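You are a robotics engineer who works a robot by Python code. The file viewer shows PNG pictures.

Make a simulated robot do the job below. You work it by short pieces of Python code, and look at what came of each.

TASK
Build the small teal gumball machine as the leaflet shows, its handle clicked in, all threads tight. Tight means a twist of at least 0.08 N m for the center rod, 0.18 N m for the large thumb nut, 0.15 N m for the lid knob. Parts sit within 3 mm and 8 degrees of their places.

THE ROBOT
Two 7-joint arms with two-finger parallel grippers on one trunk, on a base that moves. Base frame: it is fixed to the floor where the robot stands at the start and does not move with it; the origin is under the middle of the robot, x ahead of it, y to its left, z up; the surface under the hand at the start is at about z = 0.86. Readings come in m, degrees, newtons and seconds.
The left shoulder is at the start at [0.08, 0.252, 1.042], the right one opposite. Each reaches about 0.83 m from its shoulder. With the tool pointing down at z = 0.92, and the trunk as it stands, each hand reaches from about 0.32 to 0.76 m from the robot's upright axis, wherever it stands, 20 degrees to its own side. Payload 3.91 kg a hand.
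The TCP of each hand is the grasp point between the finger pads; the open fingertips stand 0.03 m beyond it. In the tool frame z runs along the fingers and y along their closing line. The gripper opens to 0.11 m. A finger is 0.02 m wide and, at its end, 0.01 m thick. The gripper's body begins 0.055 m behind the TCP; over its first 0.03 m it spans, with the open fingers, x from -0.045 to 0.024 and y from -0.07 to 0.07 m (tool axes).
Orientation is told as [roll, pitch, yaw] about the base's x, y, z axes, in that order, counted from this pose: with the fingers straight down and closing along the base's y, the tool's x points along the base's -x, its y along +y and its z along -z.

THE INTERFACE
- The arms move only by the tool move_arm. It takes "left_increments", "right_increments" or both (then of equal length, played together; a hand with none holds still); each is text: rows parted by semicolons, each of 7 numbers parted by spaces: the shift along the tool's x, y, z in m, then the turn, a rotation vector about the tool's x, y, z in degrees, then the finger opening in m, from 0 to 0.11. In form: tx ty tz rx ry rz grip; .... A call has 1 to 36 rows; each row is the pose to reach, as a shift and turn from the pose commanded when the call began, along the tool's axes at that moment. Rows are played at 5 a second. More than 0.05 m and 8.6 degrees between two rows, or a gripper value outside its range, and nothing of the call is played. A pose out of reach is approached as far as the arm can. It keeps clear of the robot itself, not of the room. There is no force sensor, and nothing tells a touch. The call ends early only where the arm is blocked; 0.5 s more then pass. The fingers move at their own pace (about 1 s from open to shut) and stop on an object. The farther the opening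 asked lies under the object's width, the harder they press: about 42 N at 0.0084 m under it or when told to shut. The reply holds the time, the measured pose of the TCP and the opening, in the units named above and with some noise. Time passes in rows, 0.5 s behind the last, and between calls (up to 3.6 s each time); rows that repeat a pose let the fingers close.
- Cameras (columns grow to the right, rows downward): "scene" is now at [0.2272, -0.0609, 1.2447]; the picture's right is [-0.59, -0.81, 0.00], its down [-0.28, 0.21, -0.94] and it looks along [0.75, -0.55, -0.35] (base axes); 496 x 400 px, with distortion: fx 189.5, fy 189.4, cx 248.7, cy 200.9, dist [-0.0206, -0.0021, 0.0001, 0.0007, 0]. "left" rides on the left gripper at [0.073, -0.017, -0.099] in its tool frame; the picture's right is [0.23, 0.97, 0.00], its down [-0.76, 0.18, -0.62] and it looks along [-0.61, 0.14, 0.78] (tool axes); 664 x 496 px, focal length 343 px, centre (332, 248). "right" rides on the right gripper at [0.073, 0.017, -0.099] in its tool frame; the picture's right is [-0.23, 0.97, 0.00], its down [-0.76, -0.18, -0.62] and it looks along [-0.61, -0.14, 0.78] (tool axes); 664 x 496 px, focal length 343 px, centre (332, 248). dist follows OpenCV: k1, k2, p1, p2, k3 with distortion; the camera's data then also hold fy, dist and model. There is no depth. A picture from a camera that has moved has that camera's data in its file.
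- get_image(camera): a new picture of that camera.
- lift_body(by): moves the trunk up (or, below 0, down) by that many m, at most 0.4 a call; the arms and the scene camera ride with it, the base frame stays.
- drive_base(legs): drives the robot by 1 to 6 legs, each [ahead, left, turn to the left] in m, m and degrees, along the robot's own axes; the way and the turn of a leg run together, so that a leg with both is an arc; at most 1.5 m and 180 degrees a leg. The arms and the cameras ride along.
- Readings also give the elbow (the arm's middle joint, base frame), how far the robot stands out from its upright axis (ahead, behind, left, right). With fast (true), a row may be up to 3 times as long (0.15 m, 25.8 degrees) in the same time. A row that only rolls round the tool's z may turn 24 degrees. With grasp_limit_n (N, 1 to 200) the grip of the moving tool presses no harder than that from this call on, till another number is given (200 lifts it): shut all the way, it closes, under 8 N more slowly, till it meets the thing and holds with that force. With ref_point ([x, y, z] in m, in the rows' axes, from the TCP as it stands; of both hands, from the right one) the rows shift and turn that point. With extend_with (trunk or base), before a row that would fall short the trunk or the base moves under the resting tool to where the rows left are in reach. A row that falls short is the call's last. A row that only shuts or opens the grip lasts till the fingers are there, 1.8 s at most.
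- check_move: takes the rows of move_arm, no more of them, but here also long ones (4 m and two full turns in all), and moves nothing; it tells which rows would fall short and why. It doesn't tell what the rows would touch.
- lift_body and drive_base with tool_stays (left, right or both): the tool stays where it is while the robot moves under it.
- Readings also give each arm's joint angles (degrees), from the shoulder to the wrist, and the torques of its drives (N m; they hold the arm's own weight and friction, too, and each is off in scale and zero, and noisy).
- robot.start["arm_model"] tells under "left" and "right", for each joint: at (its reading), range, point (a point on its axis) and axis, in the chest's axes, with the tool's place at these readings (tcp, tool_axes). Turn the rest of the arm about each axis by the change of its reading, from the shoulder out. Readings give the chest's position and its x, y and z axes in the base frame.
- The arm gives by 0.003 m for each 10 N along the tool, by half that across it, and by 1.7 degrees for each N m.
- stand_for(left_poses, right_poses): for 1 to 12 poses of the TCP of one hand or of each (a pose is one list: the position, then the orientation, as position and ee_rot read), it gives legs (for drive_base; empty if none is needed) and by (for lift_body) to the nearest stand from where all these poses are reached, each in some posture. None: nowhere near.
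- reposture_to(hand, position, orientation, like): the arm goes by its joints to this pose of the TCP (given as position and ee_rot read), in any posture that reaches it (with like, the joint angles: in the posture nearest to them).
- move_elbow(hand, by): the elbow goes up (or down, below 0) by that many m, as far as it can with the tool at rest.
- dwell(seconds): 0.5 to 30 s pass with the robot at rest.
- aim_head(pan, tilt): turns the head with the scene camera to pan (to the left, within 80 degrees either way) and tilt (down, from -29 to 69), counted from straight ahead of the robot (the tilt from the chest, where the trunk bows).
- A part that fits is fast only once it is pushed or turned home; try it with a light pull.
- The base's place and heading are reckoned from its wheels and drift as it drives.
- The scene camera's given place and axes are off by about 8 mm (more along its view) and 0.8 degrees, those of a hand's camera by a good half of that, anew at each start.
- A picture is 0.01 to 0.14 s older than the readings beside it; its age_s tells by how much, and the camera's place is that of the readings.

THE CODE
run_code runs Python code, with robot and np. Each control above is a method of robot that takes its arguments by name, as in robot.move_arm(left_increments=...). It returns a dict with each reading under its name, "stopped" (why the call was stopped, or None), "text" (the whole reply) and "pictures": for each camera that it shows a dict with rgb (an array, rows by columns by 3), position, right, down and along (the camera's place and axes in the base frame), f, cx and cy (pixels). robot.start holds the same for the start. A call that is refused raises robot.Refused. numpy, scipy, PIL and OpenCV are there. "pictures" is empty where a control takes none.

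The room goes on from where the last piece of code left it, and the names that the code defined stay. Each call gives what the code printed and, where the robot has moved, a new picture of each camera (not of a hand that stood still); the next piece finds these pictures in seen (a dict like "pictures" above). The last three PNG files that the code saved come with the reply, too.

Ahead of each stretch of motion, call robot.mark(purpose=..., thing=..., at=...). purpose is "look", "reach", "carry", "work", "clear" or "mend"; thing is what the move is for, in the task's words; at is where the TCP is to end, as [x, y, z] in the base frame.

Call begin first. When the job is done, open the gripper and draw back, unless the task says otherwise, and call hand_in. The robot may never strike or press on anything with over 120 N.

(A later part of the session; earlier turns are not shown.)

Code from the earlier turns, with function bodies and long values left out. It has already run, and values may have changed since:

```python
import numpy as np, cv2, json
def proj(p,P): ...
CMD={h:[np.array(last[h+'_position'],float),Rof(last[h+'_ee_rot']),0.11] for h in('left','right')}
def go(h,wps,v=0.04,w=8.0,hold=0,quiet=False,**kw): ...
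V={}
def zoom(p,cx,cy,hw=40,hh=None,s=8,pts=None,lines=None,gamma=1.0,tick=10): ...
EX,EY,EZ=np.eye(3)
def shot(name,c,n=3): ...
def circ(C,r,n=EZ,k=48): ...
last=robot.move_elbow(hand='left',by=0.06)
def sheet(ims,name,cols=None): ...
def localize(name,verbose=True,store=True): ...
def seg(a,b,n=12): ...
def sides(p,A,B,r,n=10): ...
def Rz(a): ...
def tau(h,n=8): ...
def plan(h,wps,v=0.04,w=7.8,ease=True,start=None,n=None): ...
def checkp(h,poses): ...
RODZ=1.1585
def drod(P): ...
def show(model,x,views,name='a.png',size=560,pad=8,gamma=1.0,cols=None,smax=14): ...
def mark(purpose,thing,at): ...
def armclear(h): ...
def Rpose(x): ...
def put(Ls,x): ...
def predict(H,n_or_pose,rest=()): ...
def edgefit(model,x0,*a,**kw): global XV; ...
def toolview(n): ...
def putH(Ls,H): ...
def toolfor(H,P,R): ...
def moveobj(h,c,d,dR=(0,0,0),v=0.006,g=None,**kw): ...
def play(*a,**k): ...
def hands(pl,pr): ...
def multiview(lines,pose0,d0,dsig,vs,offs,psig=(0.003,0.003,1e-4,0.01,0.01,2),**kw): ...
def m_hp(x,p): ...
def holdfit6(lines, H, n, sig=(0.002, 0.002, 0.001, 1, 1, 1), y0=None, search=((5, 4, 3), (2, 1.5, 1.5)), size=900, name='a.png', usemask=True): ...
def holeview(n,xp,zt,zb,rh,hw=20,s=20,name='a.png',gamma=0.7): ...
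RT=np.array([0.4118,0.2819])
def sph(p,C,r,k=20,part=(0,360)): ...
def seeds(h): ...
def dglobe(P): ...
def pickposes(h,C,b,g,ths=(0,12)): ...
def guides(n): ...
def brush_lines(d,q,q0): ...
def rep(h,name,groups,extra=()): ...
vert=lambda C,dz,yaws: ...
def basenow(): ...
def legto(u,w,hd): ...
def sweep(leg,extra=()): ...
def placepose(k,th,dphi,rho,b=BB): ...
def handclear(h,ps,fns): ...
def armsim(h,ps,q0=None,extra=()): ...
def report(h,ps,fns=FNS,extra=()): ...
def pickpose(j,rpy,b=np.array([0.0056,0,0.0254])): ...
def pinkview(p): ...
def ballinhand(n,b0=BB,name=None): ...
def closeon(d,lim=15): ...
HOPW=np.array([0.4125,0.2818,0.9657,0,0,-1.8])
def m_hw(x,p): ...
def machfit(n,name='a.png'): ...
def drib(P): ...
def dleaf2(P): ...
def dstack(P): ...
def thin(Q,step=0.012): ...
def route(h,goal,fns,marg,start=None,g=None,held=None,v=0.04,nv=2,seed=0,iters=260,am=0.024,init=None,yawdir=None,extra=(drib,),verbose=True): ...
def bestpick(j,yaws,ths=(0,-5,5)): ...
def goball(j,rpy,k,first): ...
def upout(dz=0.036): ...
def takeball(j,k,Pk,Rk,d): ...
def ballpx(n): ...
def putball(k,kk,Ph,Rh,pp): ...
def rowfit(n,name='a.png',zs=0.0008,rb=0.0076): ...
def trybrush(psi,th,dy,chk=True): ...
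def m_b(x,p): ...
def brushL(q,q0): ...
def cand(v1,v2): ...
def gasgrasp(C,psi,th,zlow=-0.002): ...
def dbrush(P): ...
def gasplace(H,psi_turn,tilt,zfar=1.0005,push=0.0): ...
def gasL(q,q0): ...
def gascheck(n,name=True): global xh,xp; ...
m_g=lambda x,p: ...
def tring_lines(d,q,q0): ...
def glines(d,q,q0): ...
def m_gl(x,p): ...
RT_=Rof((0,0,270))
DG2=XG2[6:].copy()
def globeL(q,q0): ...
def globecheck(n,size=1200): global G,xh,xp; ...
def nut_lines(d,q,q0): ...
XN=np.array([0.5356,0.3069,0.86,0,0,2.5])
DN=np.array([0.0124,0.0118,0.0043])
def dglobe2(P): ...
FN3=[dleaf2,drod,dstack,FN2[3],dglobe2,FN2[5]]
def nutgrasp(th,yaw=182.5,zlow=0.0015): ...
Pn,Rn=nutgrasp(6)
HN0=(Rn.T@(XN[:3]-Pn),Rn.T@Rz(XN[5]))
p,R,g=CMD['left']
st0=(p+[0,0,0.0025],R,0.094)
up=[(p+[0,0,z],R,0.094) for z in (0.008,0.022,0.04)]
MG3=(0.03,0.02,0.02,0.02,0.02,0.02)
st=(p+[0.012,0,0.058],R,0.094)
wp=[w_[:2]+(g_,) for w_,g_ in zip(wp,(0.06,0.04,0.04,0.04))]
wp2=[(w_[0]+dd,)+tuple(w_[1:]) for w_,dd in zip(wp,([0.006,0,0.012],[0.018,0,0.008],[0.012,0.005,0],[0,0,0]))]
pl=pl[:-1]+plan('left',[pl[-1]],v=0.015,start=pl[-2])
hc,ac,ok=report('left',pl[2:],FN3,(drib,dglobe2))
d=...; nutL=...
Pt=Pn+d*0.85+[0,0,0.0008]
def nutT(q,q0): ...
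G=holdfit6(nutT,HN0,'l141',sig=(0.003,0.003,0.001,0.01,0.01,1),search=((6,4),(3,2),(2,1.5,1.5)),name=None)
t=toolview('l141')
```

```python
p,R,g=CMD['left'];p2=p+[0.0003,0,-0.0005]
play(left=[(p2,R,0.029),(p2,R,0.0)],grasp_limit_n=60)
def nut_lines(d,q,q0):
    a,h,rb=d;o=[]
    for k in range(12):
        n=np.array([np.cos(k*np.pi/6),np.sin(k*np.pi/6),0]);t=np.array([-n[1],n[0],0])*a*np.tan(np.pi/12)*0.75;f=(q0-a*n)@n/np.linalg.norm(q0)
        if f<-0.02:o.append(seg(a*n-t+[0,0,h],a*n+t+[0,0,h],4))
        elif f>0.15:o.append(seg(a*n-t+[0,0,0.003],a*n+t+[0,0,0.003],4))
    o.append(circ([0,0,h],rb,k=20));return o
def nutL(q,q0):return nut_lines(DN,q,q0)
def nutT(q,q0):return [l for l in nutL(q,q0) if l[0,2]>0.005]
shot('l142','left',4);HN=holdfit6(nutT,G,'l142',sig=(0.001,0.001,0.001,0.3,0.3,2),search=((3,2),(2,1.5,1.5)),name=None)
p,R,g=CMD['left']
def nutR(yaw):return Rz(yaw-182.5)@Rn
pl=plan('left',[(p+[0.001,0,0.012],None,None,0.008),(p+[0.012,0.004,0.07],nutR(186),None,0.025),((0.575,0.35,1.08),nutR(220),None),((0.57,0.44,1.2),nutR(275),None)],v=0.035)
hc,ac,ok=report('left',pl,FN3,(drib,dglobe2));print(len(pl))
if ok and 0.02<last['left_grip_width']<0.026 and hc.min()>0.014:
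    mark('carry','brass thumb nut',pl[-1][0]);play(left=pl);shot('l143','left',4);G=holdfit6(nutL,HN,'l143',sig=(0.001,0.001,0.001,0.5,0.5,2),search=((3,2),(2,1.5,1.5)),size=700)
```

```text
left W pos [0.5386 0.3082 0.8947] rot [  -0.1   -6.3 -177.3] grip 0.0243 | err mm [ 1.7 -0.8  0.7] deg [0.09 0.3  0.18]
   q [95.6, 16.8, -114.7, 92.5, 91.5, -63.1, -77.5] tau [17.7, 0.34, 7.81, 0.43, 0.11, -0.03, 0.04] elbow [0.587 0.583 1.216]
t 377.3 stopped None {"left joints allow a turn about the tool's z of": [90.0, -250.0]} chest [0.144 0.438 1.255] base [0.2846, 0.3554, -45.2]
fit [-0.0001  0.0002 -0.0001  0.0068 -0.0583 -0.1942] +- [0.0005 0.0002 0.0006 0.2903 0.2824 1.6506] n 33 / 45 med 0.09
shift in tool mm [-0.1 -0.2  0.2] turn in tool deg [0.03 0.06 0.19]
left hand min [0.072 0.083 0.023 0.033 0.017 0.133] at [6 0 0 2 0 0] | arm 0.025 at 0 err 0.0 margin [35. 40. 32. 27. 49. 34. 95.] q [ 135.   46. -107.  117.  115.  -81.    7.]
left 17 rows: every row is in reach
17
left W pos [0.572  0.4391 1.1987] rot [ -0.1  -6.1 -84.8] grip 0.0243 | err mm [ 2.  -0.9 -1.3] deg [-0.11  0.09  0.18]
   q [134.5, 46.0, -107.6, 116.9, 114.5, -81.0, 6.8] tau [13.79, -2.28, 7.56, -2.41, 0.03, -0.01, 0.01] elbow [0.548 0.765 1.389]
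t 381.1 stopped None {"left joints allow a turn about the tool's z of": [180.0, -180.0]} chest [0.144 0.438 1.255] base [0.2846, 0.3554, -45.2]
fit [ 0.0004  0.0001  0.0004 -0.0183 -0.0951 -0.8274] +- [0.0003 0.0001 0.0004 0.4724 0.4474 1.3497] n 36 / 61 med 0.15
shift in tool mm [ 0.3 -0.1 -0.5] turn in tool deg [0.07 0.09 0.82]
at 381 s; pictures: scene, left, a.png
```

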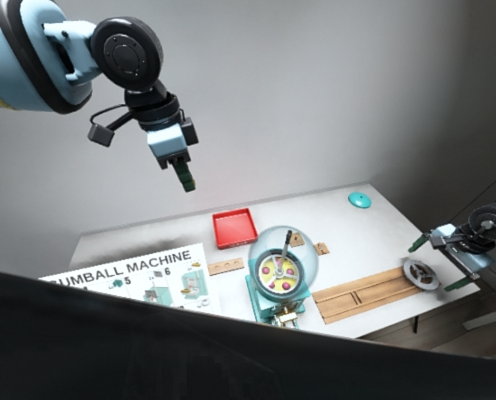

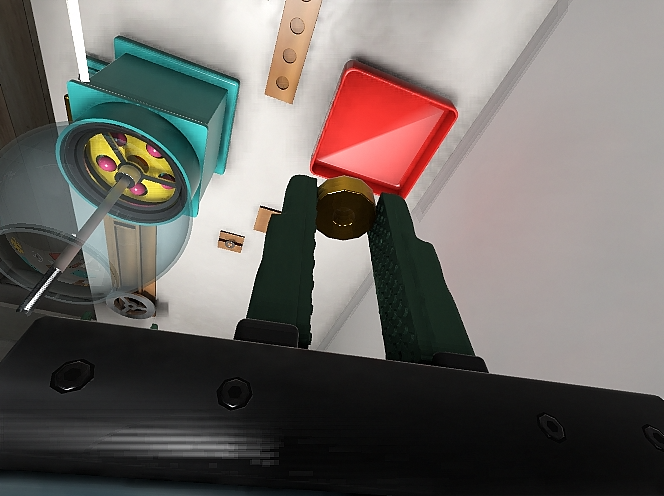

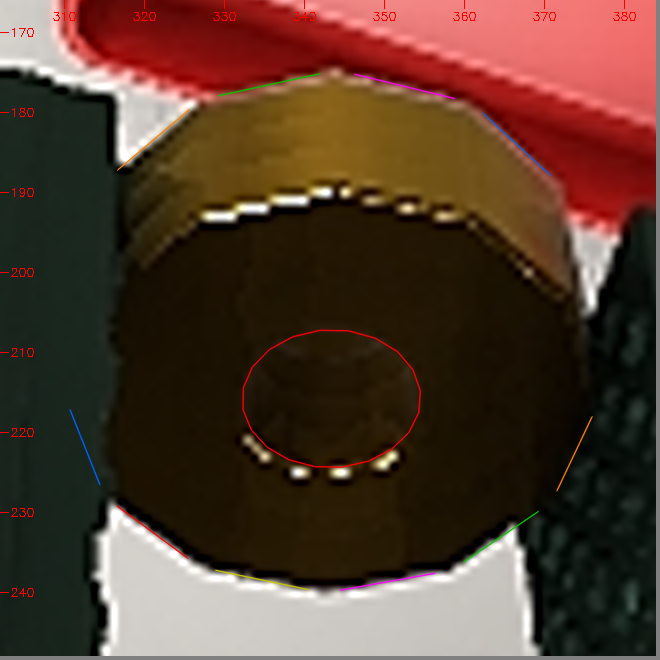

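```python
shot('r144','right',5)
XT2,DT2,of_=multiview(tring_lines,[0.3338,-0.1542,0.881,0,0,-3],[0.046,0.031,0.0118,0.0047,0.004,0.003,0.006],[0.001,0.001,0.001,0.0005,0.0005,1e-4,1e-4],['r144','r27','r33'],[0.001]*3,psig=(0.002,0.002,0.003,0.1,0.1,3),search=(3,2.5,2,1.5,1.5),size=620)
print(V['r144']['tool'][0]-CMD['right'][0])
```

```text
pose [ 0.3331 -0.1539  0.8817 -0.0036 -0.0231 -1.8898] dims [0.0461 0.0309 0.012  0.0048 0.0041 0.003  0.006 ] 
offs mm [[-0.8, 0.0, 0.6], [-0.0, -2.0, 0.3], [0.7, 2.1, -0.8]]
[-0.001   0.0031  0.003 ]
at 381 s; pictures: a.png
```

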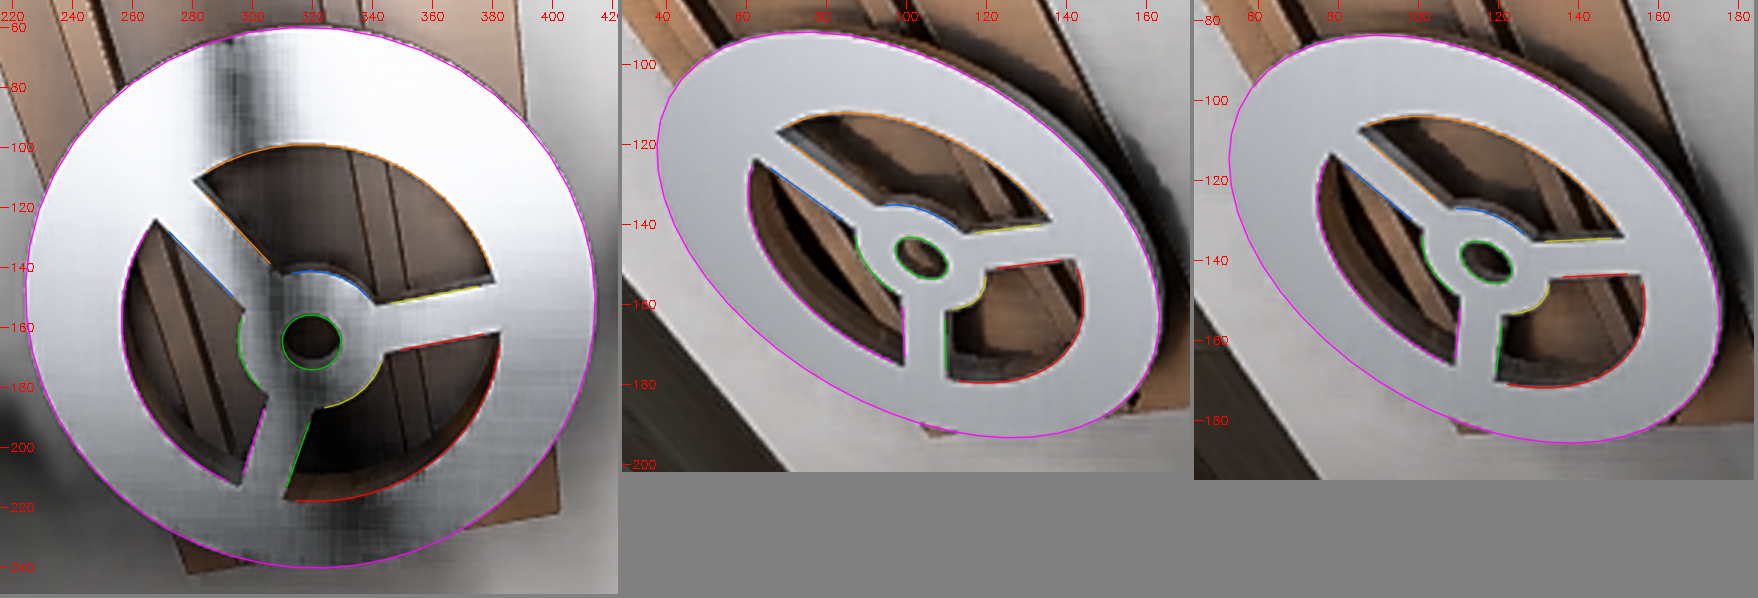

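```python
def tringL(q,q0):return tring_lines(DT2,q,q0)
HT0=(np.array([0,0,0.0225]),RT_.T@Rz(-1.9))
Pt=np.array([0.3333,-0.1567,0.8822+0.0225-0.0025])
mark('reach','top ring',Pt);go('right',[(Pt+[0,0,0.008],RT_,0.106,0.018),(Pt,RT_,0.104,0.005)])
shot('r145','right');G=holdfit6(tringL,HT0,'r145',sig=(0.002,0.002,0.002,0.3,0.3,1),size=800);print('rel. to nominal, W mm',(RT_@(G[0]-HT0[0])*1e3).round(1))
```

```text
right W pos [ 0.3315 -0.1557  0.9028] rot [  0.2   0.4 -90.1] grip 0.1046 | err mm [-1.8  1.   0.6] deg [ 0.4  -0.2  -0.11]
   q [97.1, 68.8, -115.0, 94.2, -92.6, 62.8, -88.9] tau [18.19, 0.05, 6.23, 2.33, -0.04, -0.04, 0.0] elbow [ 0.052 -0.134  1.233]
t 382.6 stopped None {"right joints allow a turn about the tool's z of": [260.0, -80.0]} chest [0.144 0.438 1.255] base [0.2846, 0.3554, -45.2]
fit [ 0.0009 -0.0002  0.001  -0.3853  0.2451  0.1533] +- [0.     0.0001 0.0001 0.139  0.1413 0.1117] n 197 / 212 med 0.13
shift in tool mm [-0.3  0.9 -1. ] turn in tool deg [ 0.26 -0.38 -0.15]
rel. to nominal, W mm [ 0.9 -0.3  1. ]
at 383 s; pictures: scene, right, a.png
```

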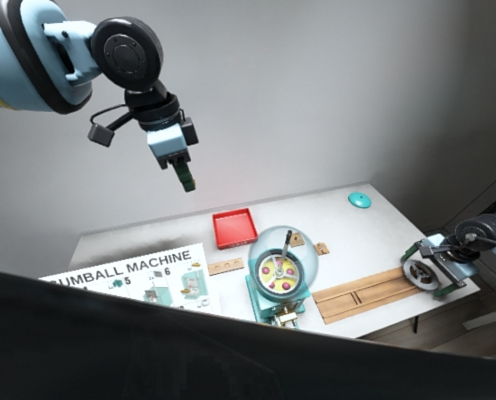

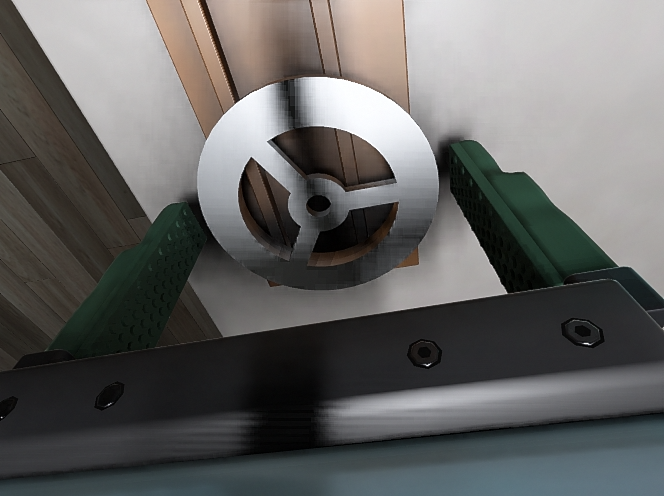

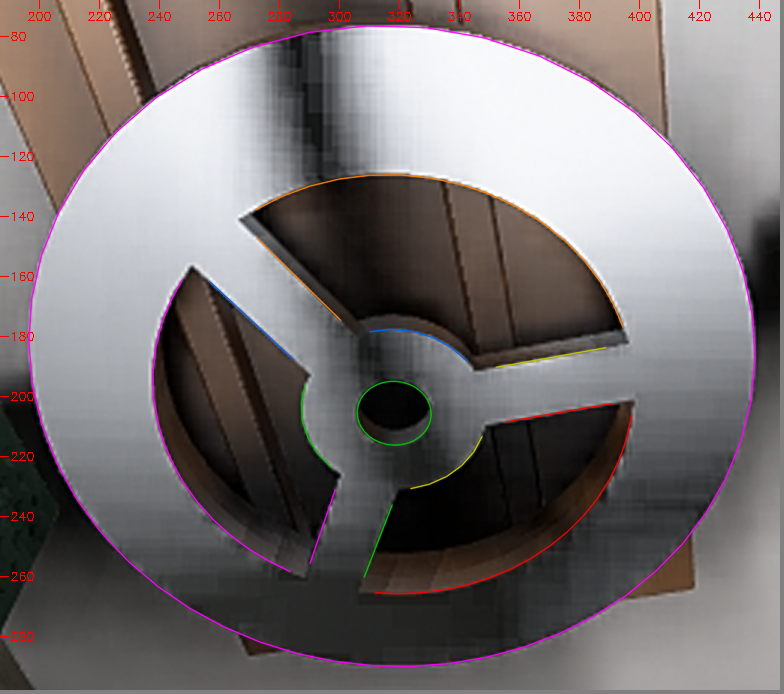

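```python
p,R,g=CMD['right'];p2=p+[0.0008,-0.0002,0.0003]
play(right=[(p2,R,0.099),(p2,R,0.097),(p2,R,0.07),(p2,R,0.07)],grasp_limit_n=60)
shot('r146','right');HT=holdfit6(tringL,G,'r146',sig=(0.002,0.002,0.002,1,1,2),name=None)
YT=-1.7;Pa,Ra=toolfor(HT,[*RT,RODZ+0.010],Rz(YT));p,R,g=CMD['right']
pp=plan('right',[(p+[0,0,0.01],None,None,0.007),(p+[0.003,0.01,0.06],None,None,0.025),((0.385,0.08,1.17),Ra,None),(Pa+[-0.005,-0.1,0.018],Ra,None),(Pa+[0,-0.012,0.015],Ra,None,0.028),(Pa,Ra,None,0.01)],v=0.036)
r_=checkp('right',pp+[(toolfor(HT,[*RT,1.127],Rz(YT))[0],Ra,0.07)]);hands([tuple(CMD['left'])],[(a,b,0.1) for a,b,c in pp]);report('right',pp,FN3,(dglobe2,))
ring=np.array([[r_*np.cos(a),r_*np.sin(a),z_] for a in np.linspace(0,6.28,48) for r_,z_ in((0.046,-0.003),(0.036,-0.0105),(0.031,-0.0105))])@HT[1].T+HT[0]
print([round(float(min(drod(ring@b.T+a).min(),dglobe2(ring@b.T+a).min())),3) for a,b,c in pp])
if 0.087<last['right_grip_width']<0.094 and 'every row' in r_['text']:
  mark('carry','top ring',toolfor(HT,[*RT,1.1277],Rz(YT))[0])
  play(right=pp[:3],quiet=True);shot('r147','right',2);G=holdfit6(tringL,HT,'r147',sig=(0.002,0.002,0.002,1,1,2),name=None)
  if np.linalg.norm(G[0]-HT[0])<0.002:
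    play(right=pp[3:]);shot('r148','right');localize('r148',store=False)
    G=holdfit6(tringL,HT,'r148',sig=(0.002,0.002,0.002,1,1,2),name='b.png');xp=predict(G,'r148');print(xp)
```

```text
right W pos [ 0.3336 -0.1547  0.9042] rot [  0.2   0.4 -90.1] grip 0.0908 | err mm [-0.5  2.2  1.7] deg [ 0.4  -0.2  -0.11]
   q [97.1, 68.8, -114.9, 94.1, -92.5, 62.9, -89.0] tau [17.34, 1.15, 6.41, 2.83, 0.09, -0.06, -0.01] elbow [ 0.055 -0.133  1.231]
t 383.9 stopped None {"right joints allow a turn about the tool's z of": [260.0, -80.0]} chest [0.144 0.438 1.255] base [0.2846, 0.3554, -45.2]
fit [-0.0011  0.0002 -0.0004 -0.1502 -0.0997 -0.0026] +- [0.     0.0001 0.0001 0.1649 0.1846 0.1207] n 192 / 212 med 0.17
shift in tool mm [ 0.2 -1.1  0.4] turn in tool deg [-0.1  -0.15  0.  ]
right 23 rows: every row is in reach
hand to hand 0.051 21
right hand min [0.14  0.031 0.15  0.299 0.035 0.21 ] at [21 21 21 21 21 21] | arm 0.111 at 21 err 0.0 margin [42. 43. 32. 23. 71. 24. 83.] q [127.  20. -94. 117. -64.  83. -21.]
right 22 rows: every row is in reach
[0.36, 0.36, 0.35, 0.338, 0.308, 0.278, 0.247, 0.218, 0.191, 0.165, 0.142, 0.13, 0.12, 0.092, 0.07, 0.058, 0.038, 0.019, 0.012, 0.021, 0.024, 0.027]
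fit [-0.     -0.     -0.      0.0629  0.0261 -0.0296] +- [0.     0.0001 0.0001 0.1642 0.1746 0.1231] n 182 / 212 med 0.18
shift in tool mm [-0. -0.  0.] turn in tool deg [0.02 0.06 0.03]
right W pos [0.4102 0.2823 1.196 ] rot [  0.4   0.7 -90.1] grip 0.0908 | err mm [-1.8  0.6  5.6] deg [ 0.17 -0.24 -0.16]
   q [127.3, 20.1, -93.2, 116.5, -63.6, 83.6, -20.6] tau [20.25, 0.89, 6.81, -1.5, 0.01, -0.01, -0.1] elbow [0.27  0.    1.402]
t 389.2 stopped None {"right joints allow a turn about the tool's z of": [230.0, -160.0]} chest [0.144 0.438 1.255] base [0.2846, 0.3554, -45.2]
r148 n 3 in 1 med 1.25 true tcp [0.4105 0.2827 1.1961] -read mm [0.3 0.3 0.1] deg [ 0.03 -0.03  0.03] sd [0.6 0.6 0.8]
fit [-0.      0.0001  0.0001  0.2387  0.2024 -0.2317] +- [0.     0.0001 0.0001 0.179  0.1988 0.1292] n 196 / 212 med 0.33
shift in tool mm [ 0.1 -0.  -0.1] turn in tool deg [0.19 0.24 0.23]
[ 0.4103  0.2829  1.1743  0.4453 -0.0788 -2.0674]
at 389 s; pictures: scene, right, b.png
```

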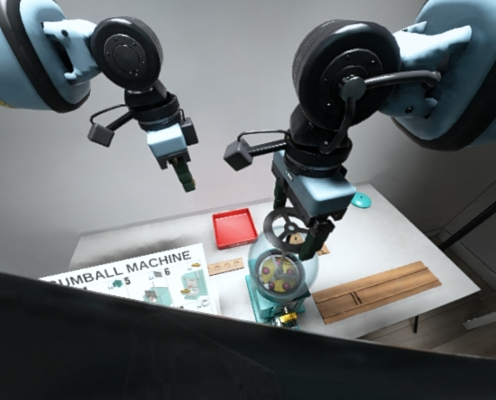

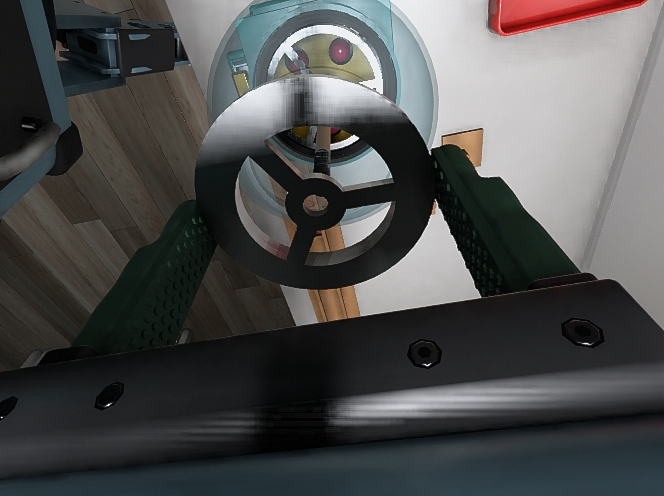

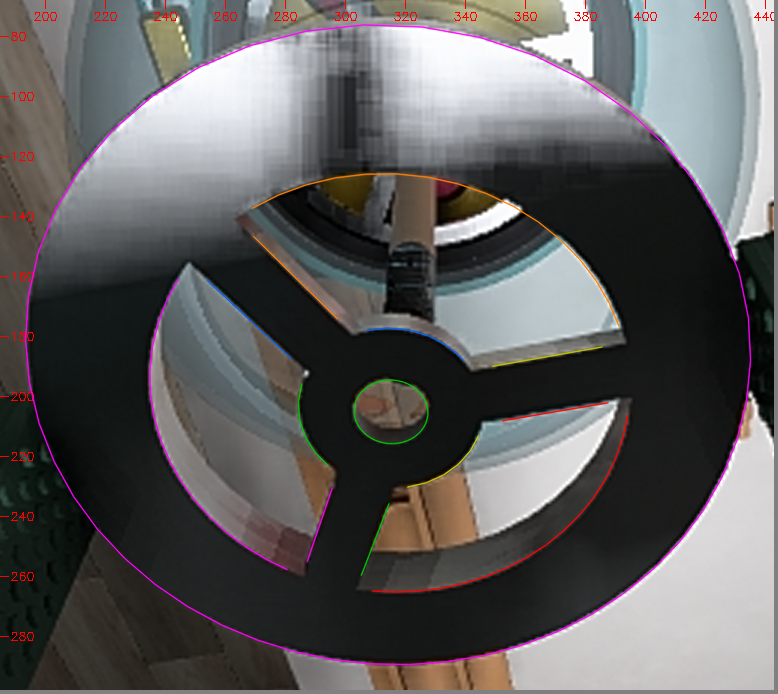

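```python
HT=G
def rodside(n,z0,z1,x0=None,ax=0):
    p=V[n];x0=RT if x0 is None else x0;l=np.cross(EZ,p['position']-np.r_[x0,z0]);l/=np.linalg.norm(l)
    m=lambda x,p:sides(p,np.r_[x0,z0]+x[0]*l,np.r_[x0,z1]+x[0]*l,x[1],20)
    x=edgefit(m,np.array([0,0.004]),[n],[0.002,0.0003],verbose=False,usemask=False,search=(5,3,2,1.5));return np.r_[x0,0][:2]+x[0]*l[:2],x[1],m,x
r_=rodside('r148',1.085,1.145);print(r_[:2])
xq=np.array([0.4124,0.2812,1.0065,0,0,0]);m_s=lambda x,p:[sph(p,x[:3]+[0,0,0.0545],0.0715,90)]
for s in((4,3),(2,1.5,1.5)):xq=edgefit(m_s,xq,['r148'],[0.002,0.002,0.0005,.01,.01,.01],search=s)
p=V['r148'];L=[proj(p,l) for l in m_s(xq,p)+r_[2](r_[3],p)+[circ([*RT,1.1285],0.004),circ([*RT,RODZ],0.004),circ([*HOPW[:2],1.0105],0.058)]]
sheet([zoom(p,320,120,125,115,4,lines=L,gamma=0.7)],'a.png')
```

```text
(array([0.4121, 0.2818]), np.float64(0.004103906628269059))
fit [0.4119 0.2826 1.0071 0.     0.     0.    ] +- [0.0001 0.0001 0.0002 0.01   0.01   0.01  ] n 49 / 90 med 0.14
fit [0.4119 0.2826 1.0072 0.     0.     0.    ] +- [0.0001 0.0001 0.0002 0.01   0.01   0.01  ] n 46 / 90 med 0.12
at 389 s; pictures: a.png
```

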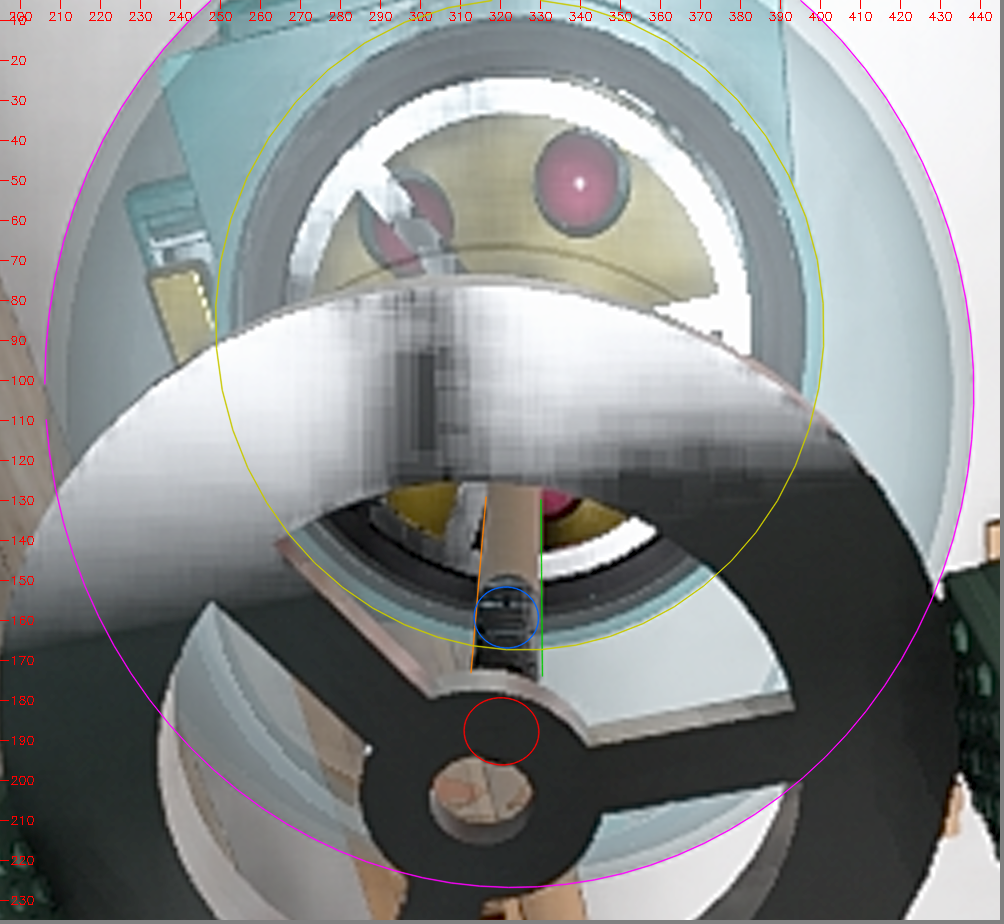

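```python
moveobj('right',xp[:3],[0.0016,-0.0002,-0.0108],dR=(-0.35,0.05,0.3),v=0.004)
def ringcheck(n):
    global xp,G
    shot(n,'right',4);G=holdfit6(tringL,HT,n,sig=(0.002,0.002,0.002,1,1,2),name=None,search=((3,2),(2,1.5,1.5)));xp=predict(G,n)
    xq=np.array([0.4119,0.2824,1.0068,0,0,0])
    for s in((4,3),(2,1.5,1.5)):xq=edgefit(m_s,xq,[n],[0.002,0.002,0.0005,.01,.01,.01],search=s,verbose=False)
    print('ring',xp,'globe',xq[:3],'rod',rodside(n,1.085,1.125)[0]);holeview(n,xp,0,-0.003,0.0048,gamma=0.5,hw=22,s=18)
ringcheck('r149')
```

```text
right W pos [0.4122 0.2809 1.1832] rot [  0.4   0.7 -89.5] grip 0.0908 | err mm [-1.4 -0.7  3.6] deg [ 0.52 -0.29  0.14]
   q [126.8, 20.2, -94.7, 117.5, -64.9, 82.0, -20.8] tau [21.29, 1.52, 7.07, -1.56, 0.12, 0.11, -0.07] elbow [0.273 0.    1.398]
t 390.3 stopped None {"right joints allow a turn about the tool's z of": [230.0, -160.0]} chest [0.144 0.438 1.255] base [0.2846, 0.3554, -45.2]
fit [-0.      0.     -0.0001 -0.0727 -0.0322  0.0345] +- [0.     0.0001 0.0001 0.1825 0.1949 0.1296] n 177 / 212 med 0.31
shift in tool mm [ 0.  -0.   0.1] turn in tool deg [-0.03 -0.07 -0.04]
ring [ 0.412   0.2812  1.1613  0.3415 -0.0701 -1.4607] globe [0.4128 0.282  1.0068] rod [0.4132 0.2814]
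at 390 s; pictures: scene, right, a.png
```

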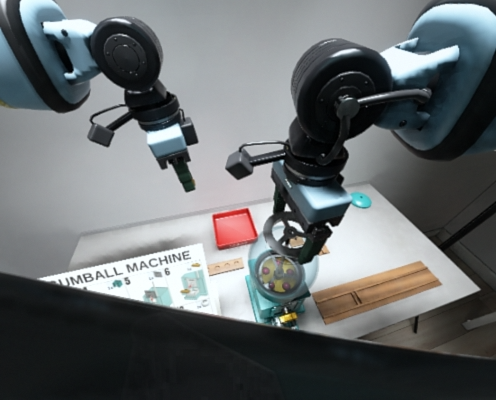

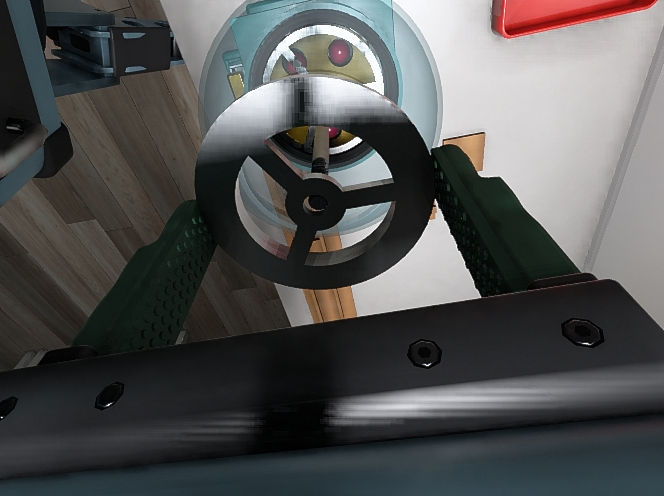

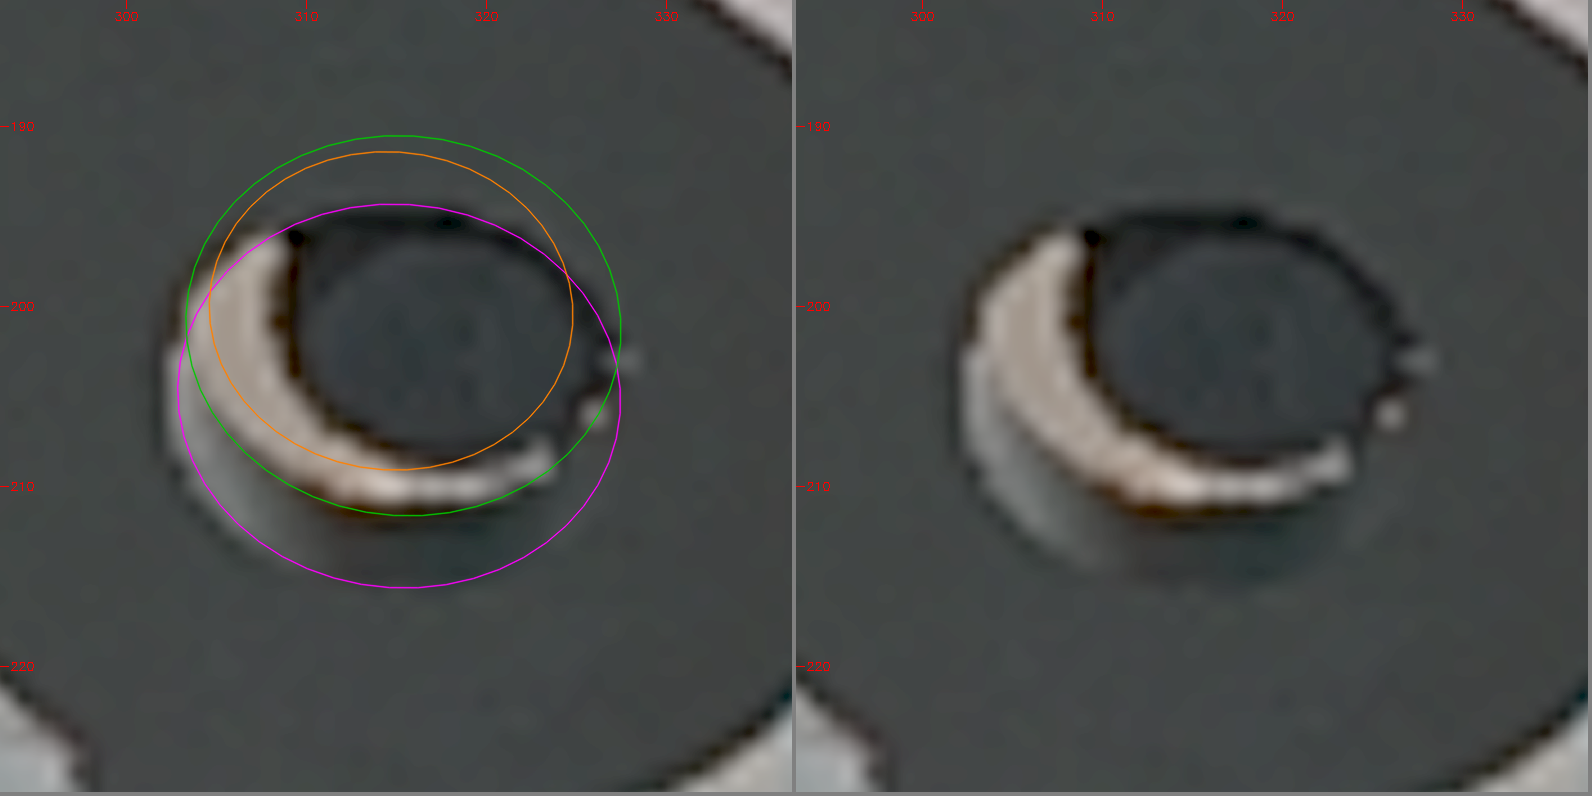

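```python
p,R,g=CMD['right'];d=np.array([0.001,-0.0002,0])
go('right',[(p+d+[0,0,-0.0005],None,None,0.0012),(p+d+[0,0,-0.007],None,None,0.003),(p+d+[0,0,-0.0235],None,None,0.006)])
ringcheck('r150');p=V['r150']
L=[proj(p,l) for l in [circ([0.4124,0.2816,1.1252],0.0368),circ([0.4124,0.2816,1.1252],0.040)]]
sheet([zoom(p,315,180,135,125,5,gamma=0.6)],'b.png')
```

```text
right W pos [0.4137 0.283  1.1587] rot [  0.4   0.7 -89.5] grip 0.0908 | err mm [-0.8  1.5  2.6] deg [ 0.52 -0.29  0.14]
   q [124.7, 19.7, -96.6, 118.5, -68.0, 80.1, -19.8] tau [20.56, 2.54, 6.86, -0.76, -0.08, -0.06, 0.0] elbow [ 0.283 -0.001  1.388]
t 392.1 stopped None {"right joints allow a turn about the tool's z of": [230.0, -160.0]} chest [0.144 0.438 1.255] base [0.2846, 0.3554, -45.2]
fit [ 0.0001  0.     -0.      0.0341  0.2246  0.022 ] +- [0.     0.0001 0.0001 0.1813 0.194  0.1365] n 170 / 212 med 0.33
shift in tool mm [-0.   0.1  0. ] turn in tool deg [ 0.22  0.04 -0.02]
ring [ 0.4137  0.2833  1.1369  0.455   0.1838 -1.4722] globe [0.4125 0.2837 1.0056] rod [0.4124 0.2817]
at 392 s; pictures: scene, right, a.png, b.png
```

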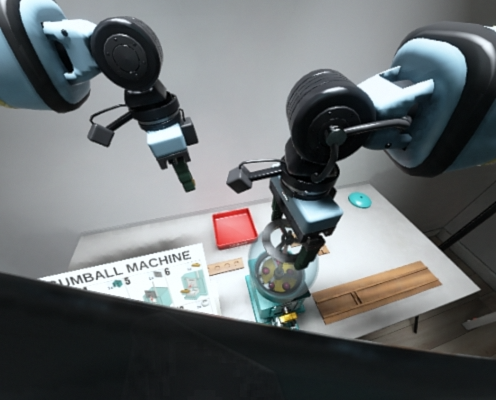

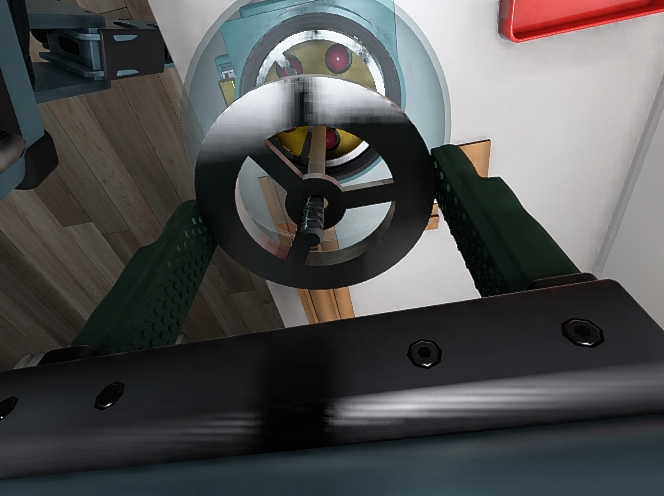

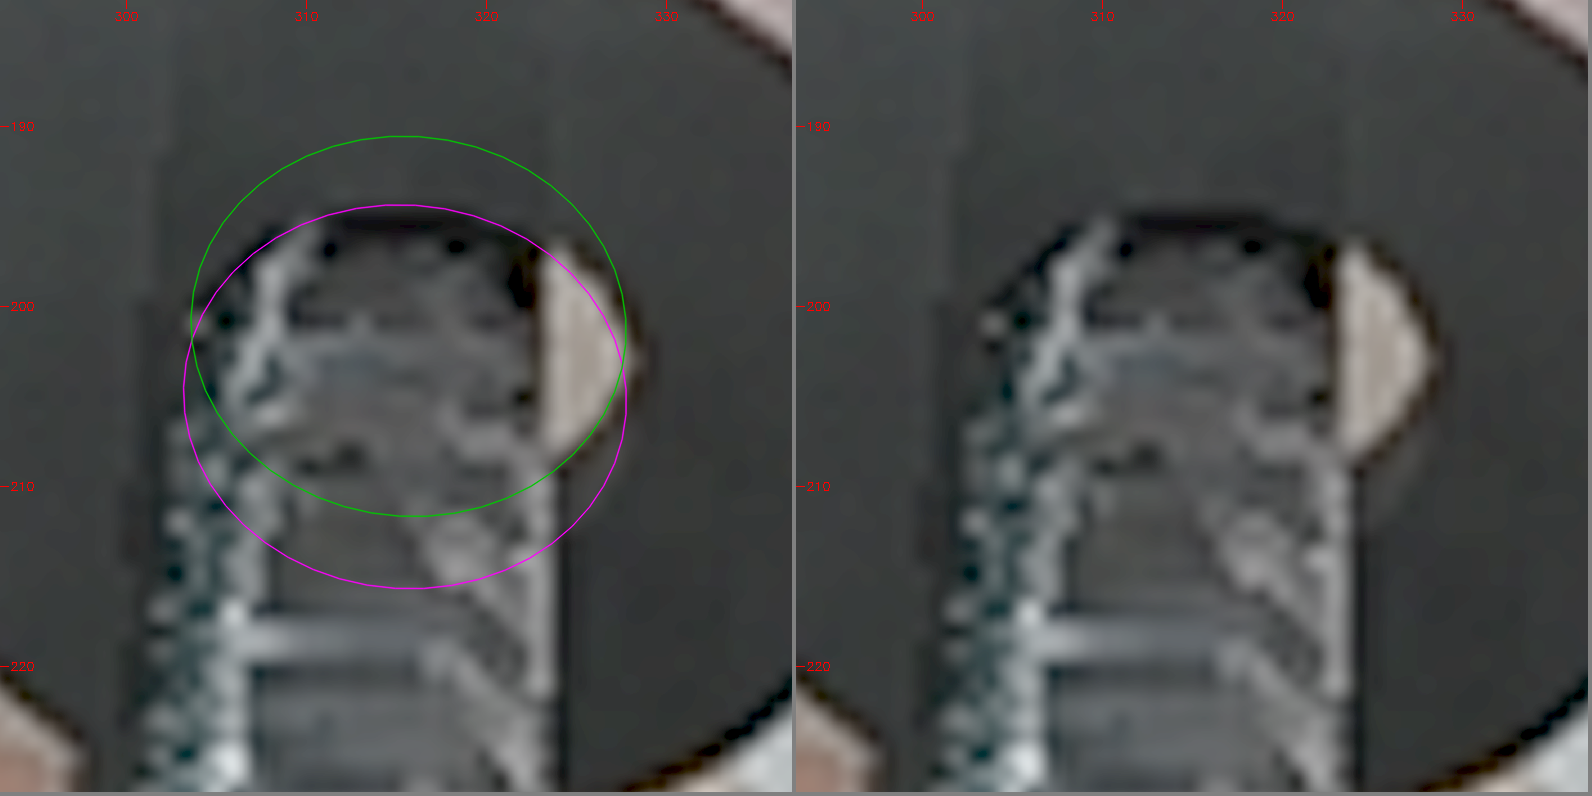

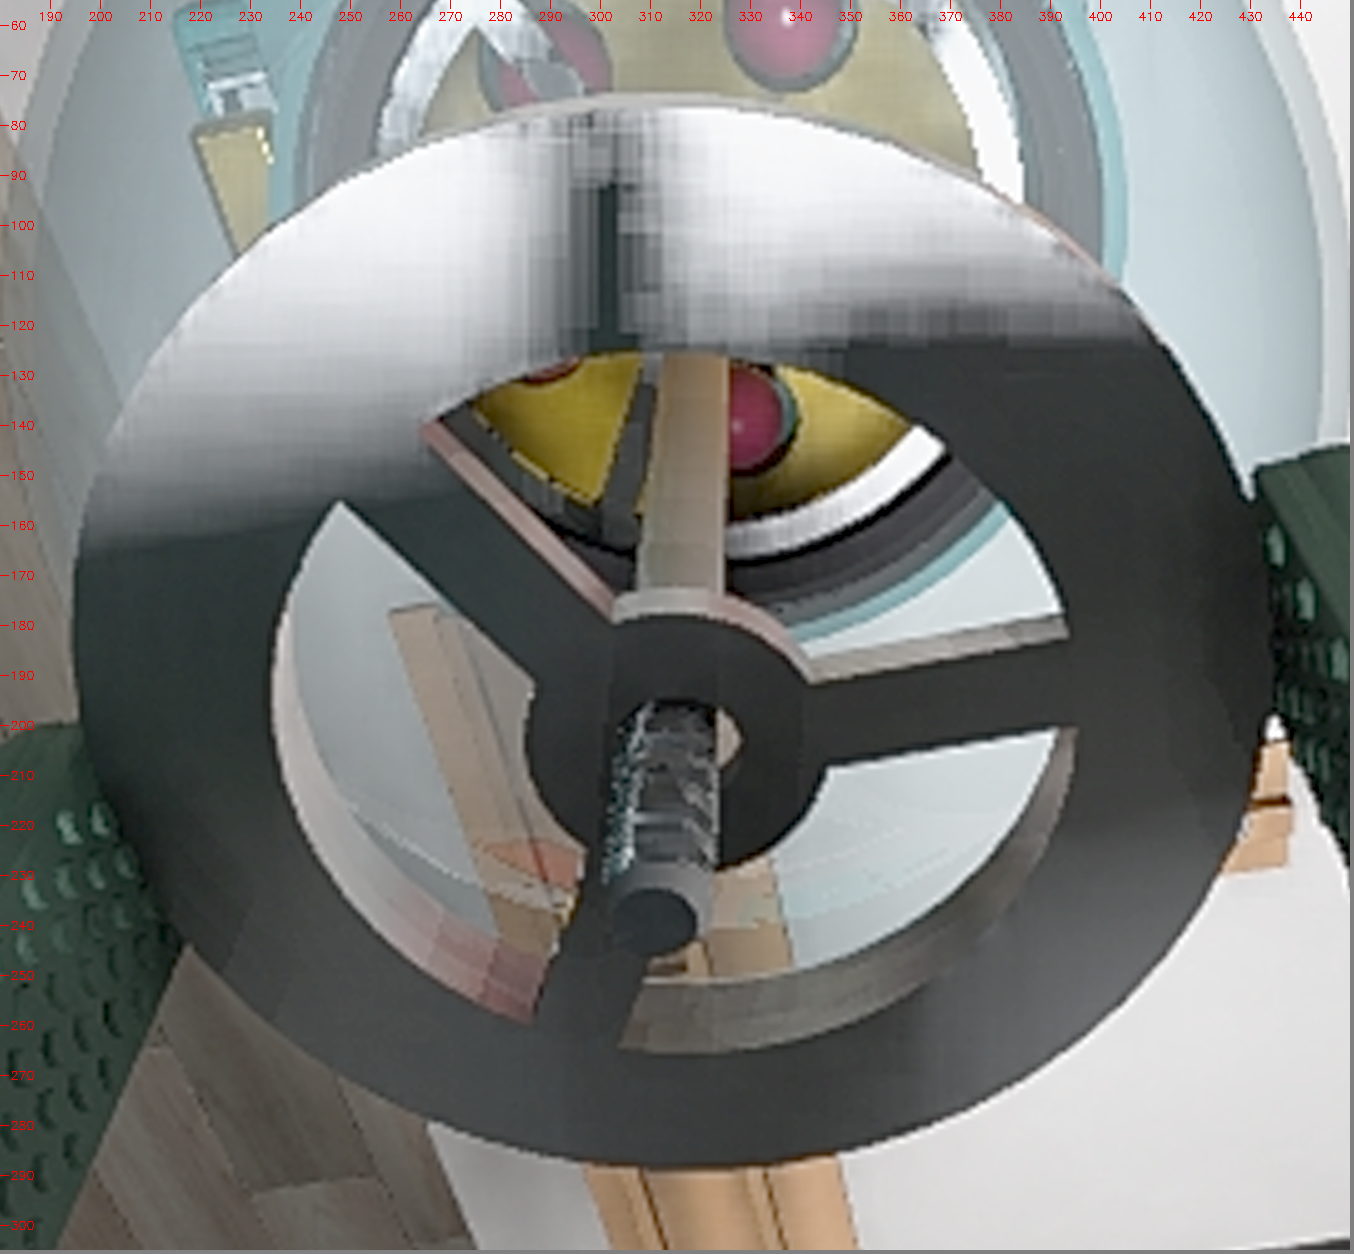

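```python
p,R,g=CMD['right'];d=np.array([-0.0011,0.0001,0])
go('right',[(p+d+[0,0,-0.001],None,None,0.0014),(p+d+[0,0,-0.0102],None,None,0.002)])
ringcheck('r151');print('ring top - globe foot',xp[2])
```

```text
right W pos [0.4128 0.282  1.1504] rot [  0.5   0.8 -89.6] grip 0.0908 | err mm [-0.7  0.5  4.5] deg [ 0.62 -0.39  0.04]
   q [123.9, 19.8, -97.3, 119.4, -69.3, 79.3, -19.1] tau [20.38, 0.6, 6.8, -0.57, -0.04, -0.11, -0.04] elbow [ 0.282 -0.003  1.383]
t 393.8 stopped None {"right joints allow a turn about the tool's z of": [230.0, -160.0]} chest [0.144 0.438 1.255] base [0.2846, 0.3554, -45.2]
fit [-0.     -0.     -0.0001 -0.1129 -0.1379  0.1496] +- [0.     0.0001 0.0001 0.1811 0.1874 0.1405] n 170 / 212 med 0.35
shift in tool mm [-0.  -0.   0.1] turn in tool deg [-0.13 -0.12 -0.15]
ring [ 0.4127  0.2823  1.1285  0.3991 -0.2748 -1.4472] globe [0.411  0.2815 1.0059] rod [0.4136 0.2813]
ring top - globe foot 1.1285046305553081
at 394 s; pictures: scene, right, a.png
```

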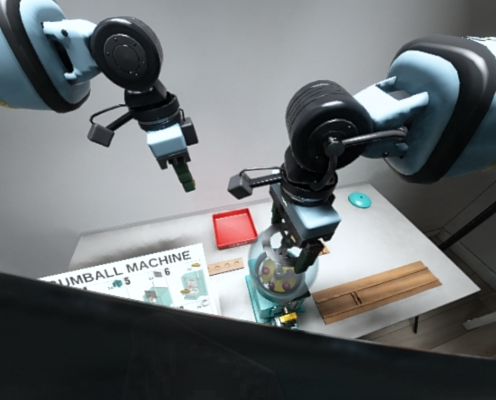

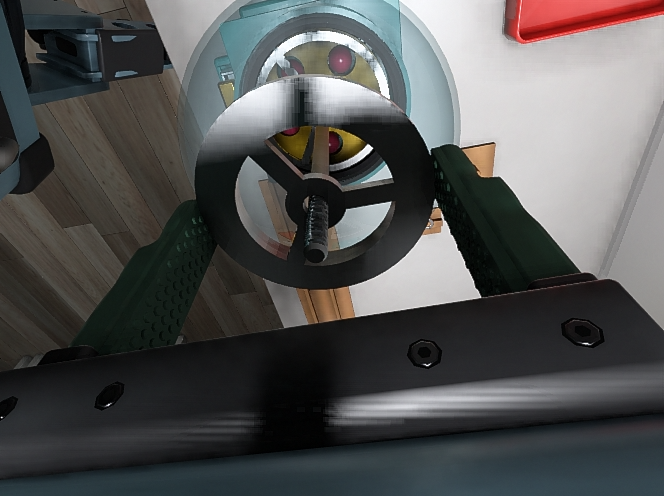

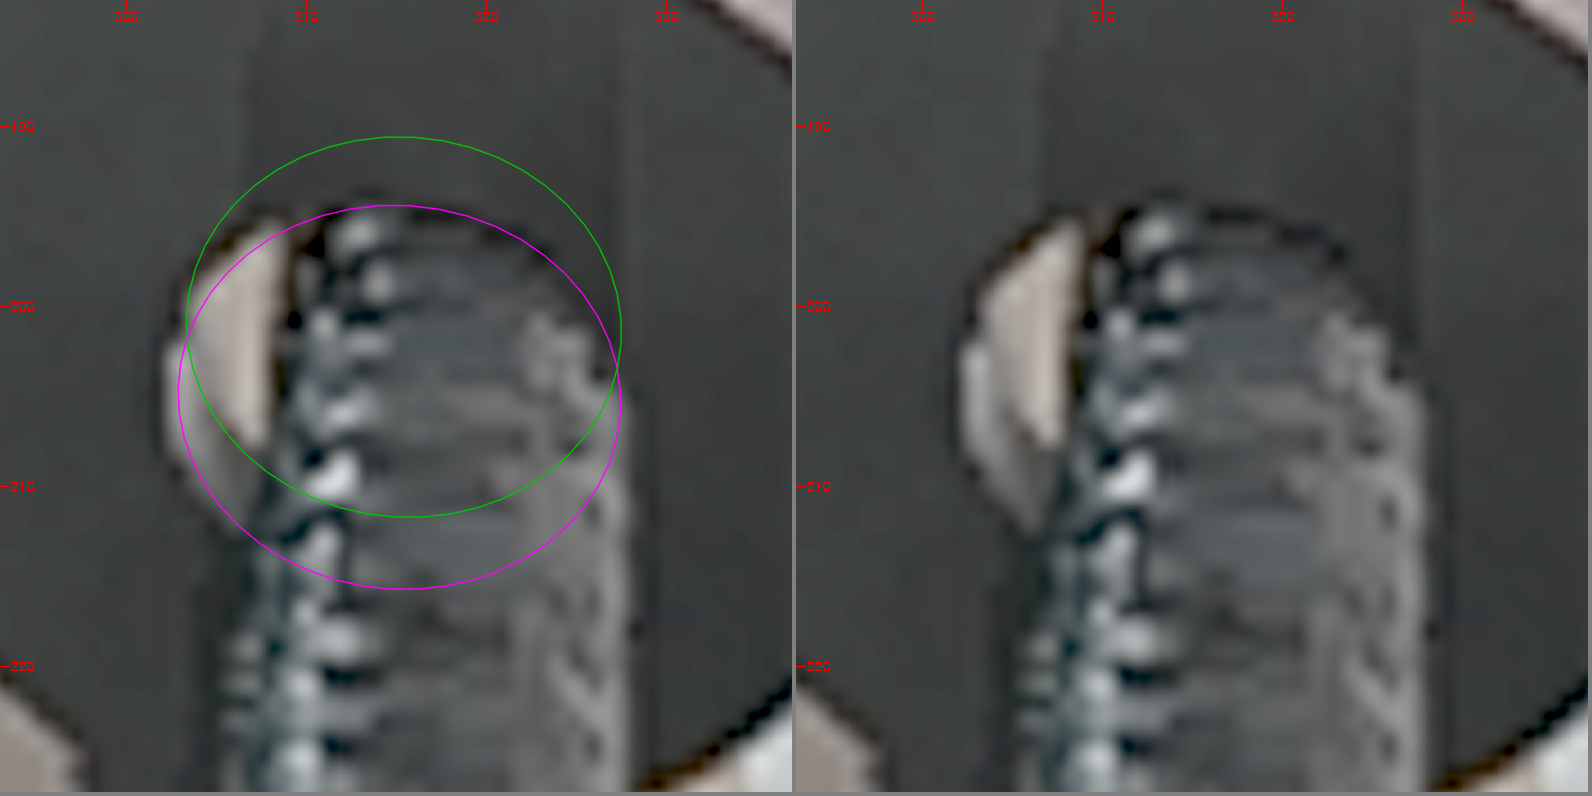

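```python
ims=[]
for n in('r149','r150','r151'):
    p=V[n];xq=np.array([0.4128,0.2824,1.0064,0,0,0])
    m_s2=lambda x,p:[sph(p,x[:3]+[0,0,0.0545],0.0715,90)]
    for s in((2.5,2),(1.5,1.5)):xq=edgefit(m_s2,xq,[n],[0.002,0.002,0.001,.01,.01,.01],search=s,verbose=False)
    xh=np.array([0.4128,0.2824,0.9657,0,0,-1.9])
    for s in((3,2),(2,1.5,1.5)):xh=edgefit(m_hp,xh,[n],[0.0015,0.0015,0.001,0.1,0.1,0.5],search=s,verbose=False)
    print(n,xq[:3],xh,predict(HT,n)[:3])
    if n!='r149':ims.append(zoom(p,320,105,150,110,3,lines=[proj(p,l) for l in m_s2(xq,p)+[l[0] if isinstance(l,tuple) else l for l in m_hp(xh,p)]]))
sheet(ims,'a.png');tau('right',1)
```

```text
r149 [0.4128 0.282  1.0068] [ 0.4133  0.2814  0.9648 -0.1798 -0.0029 -1.747 ] [0.412  0.2812 1.1614]
r150 [0.4126 0.2838 1.0054] [ 0.4129  0.2836  0.9649 -0.1669  0.0359 -1.7367] [0.4136 0.2833 1.1369]
r151 [0.4136 0.283  1.0059] [ 0.4142  0.2827  0.9657 -0.1703 -0.0291 -1.5734] [0.4127 0.2824 1.1286]
right tau mean [20.38  0.6   6.8  -0.57 -0.04 -0.11 -0.04] se [0. 0. 0. 0. 0. 0. 0.] j7 [-0.04]
at 394 s; pictures: a.png
```

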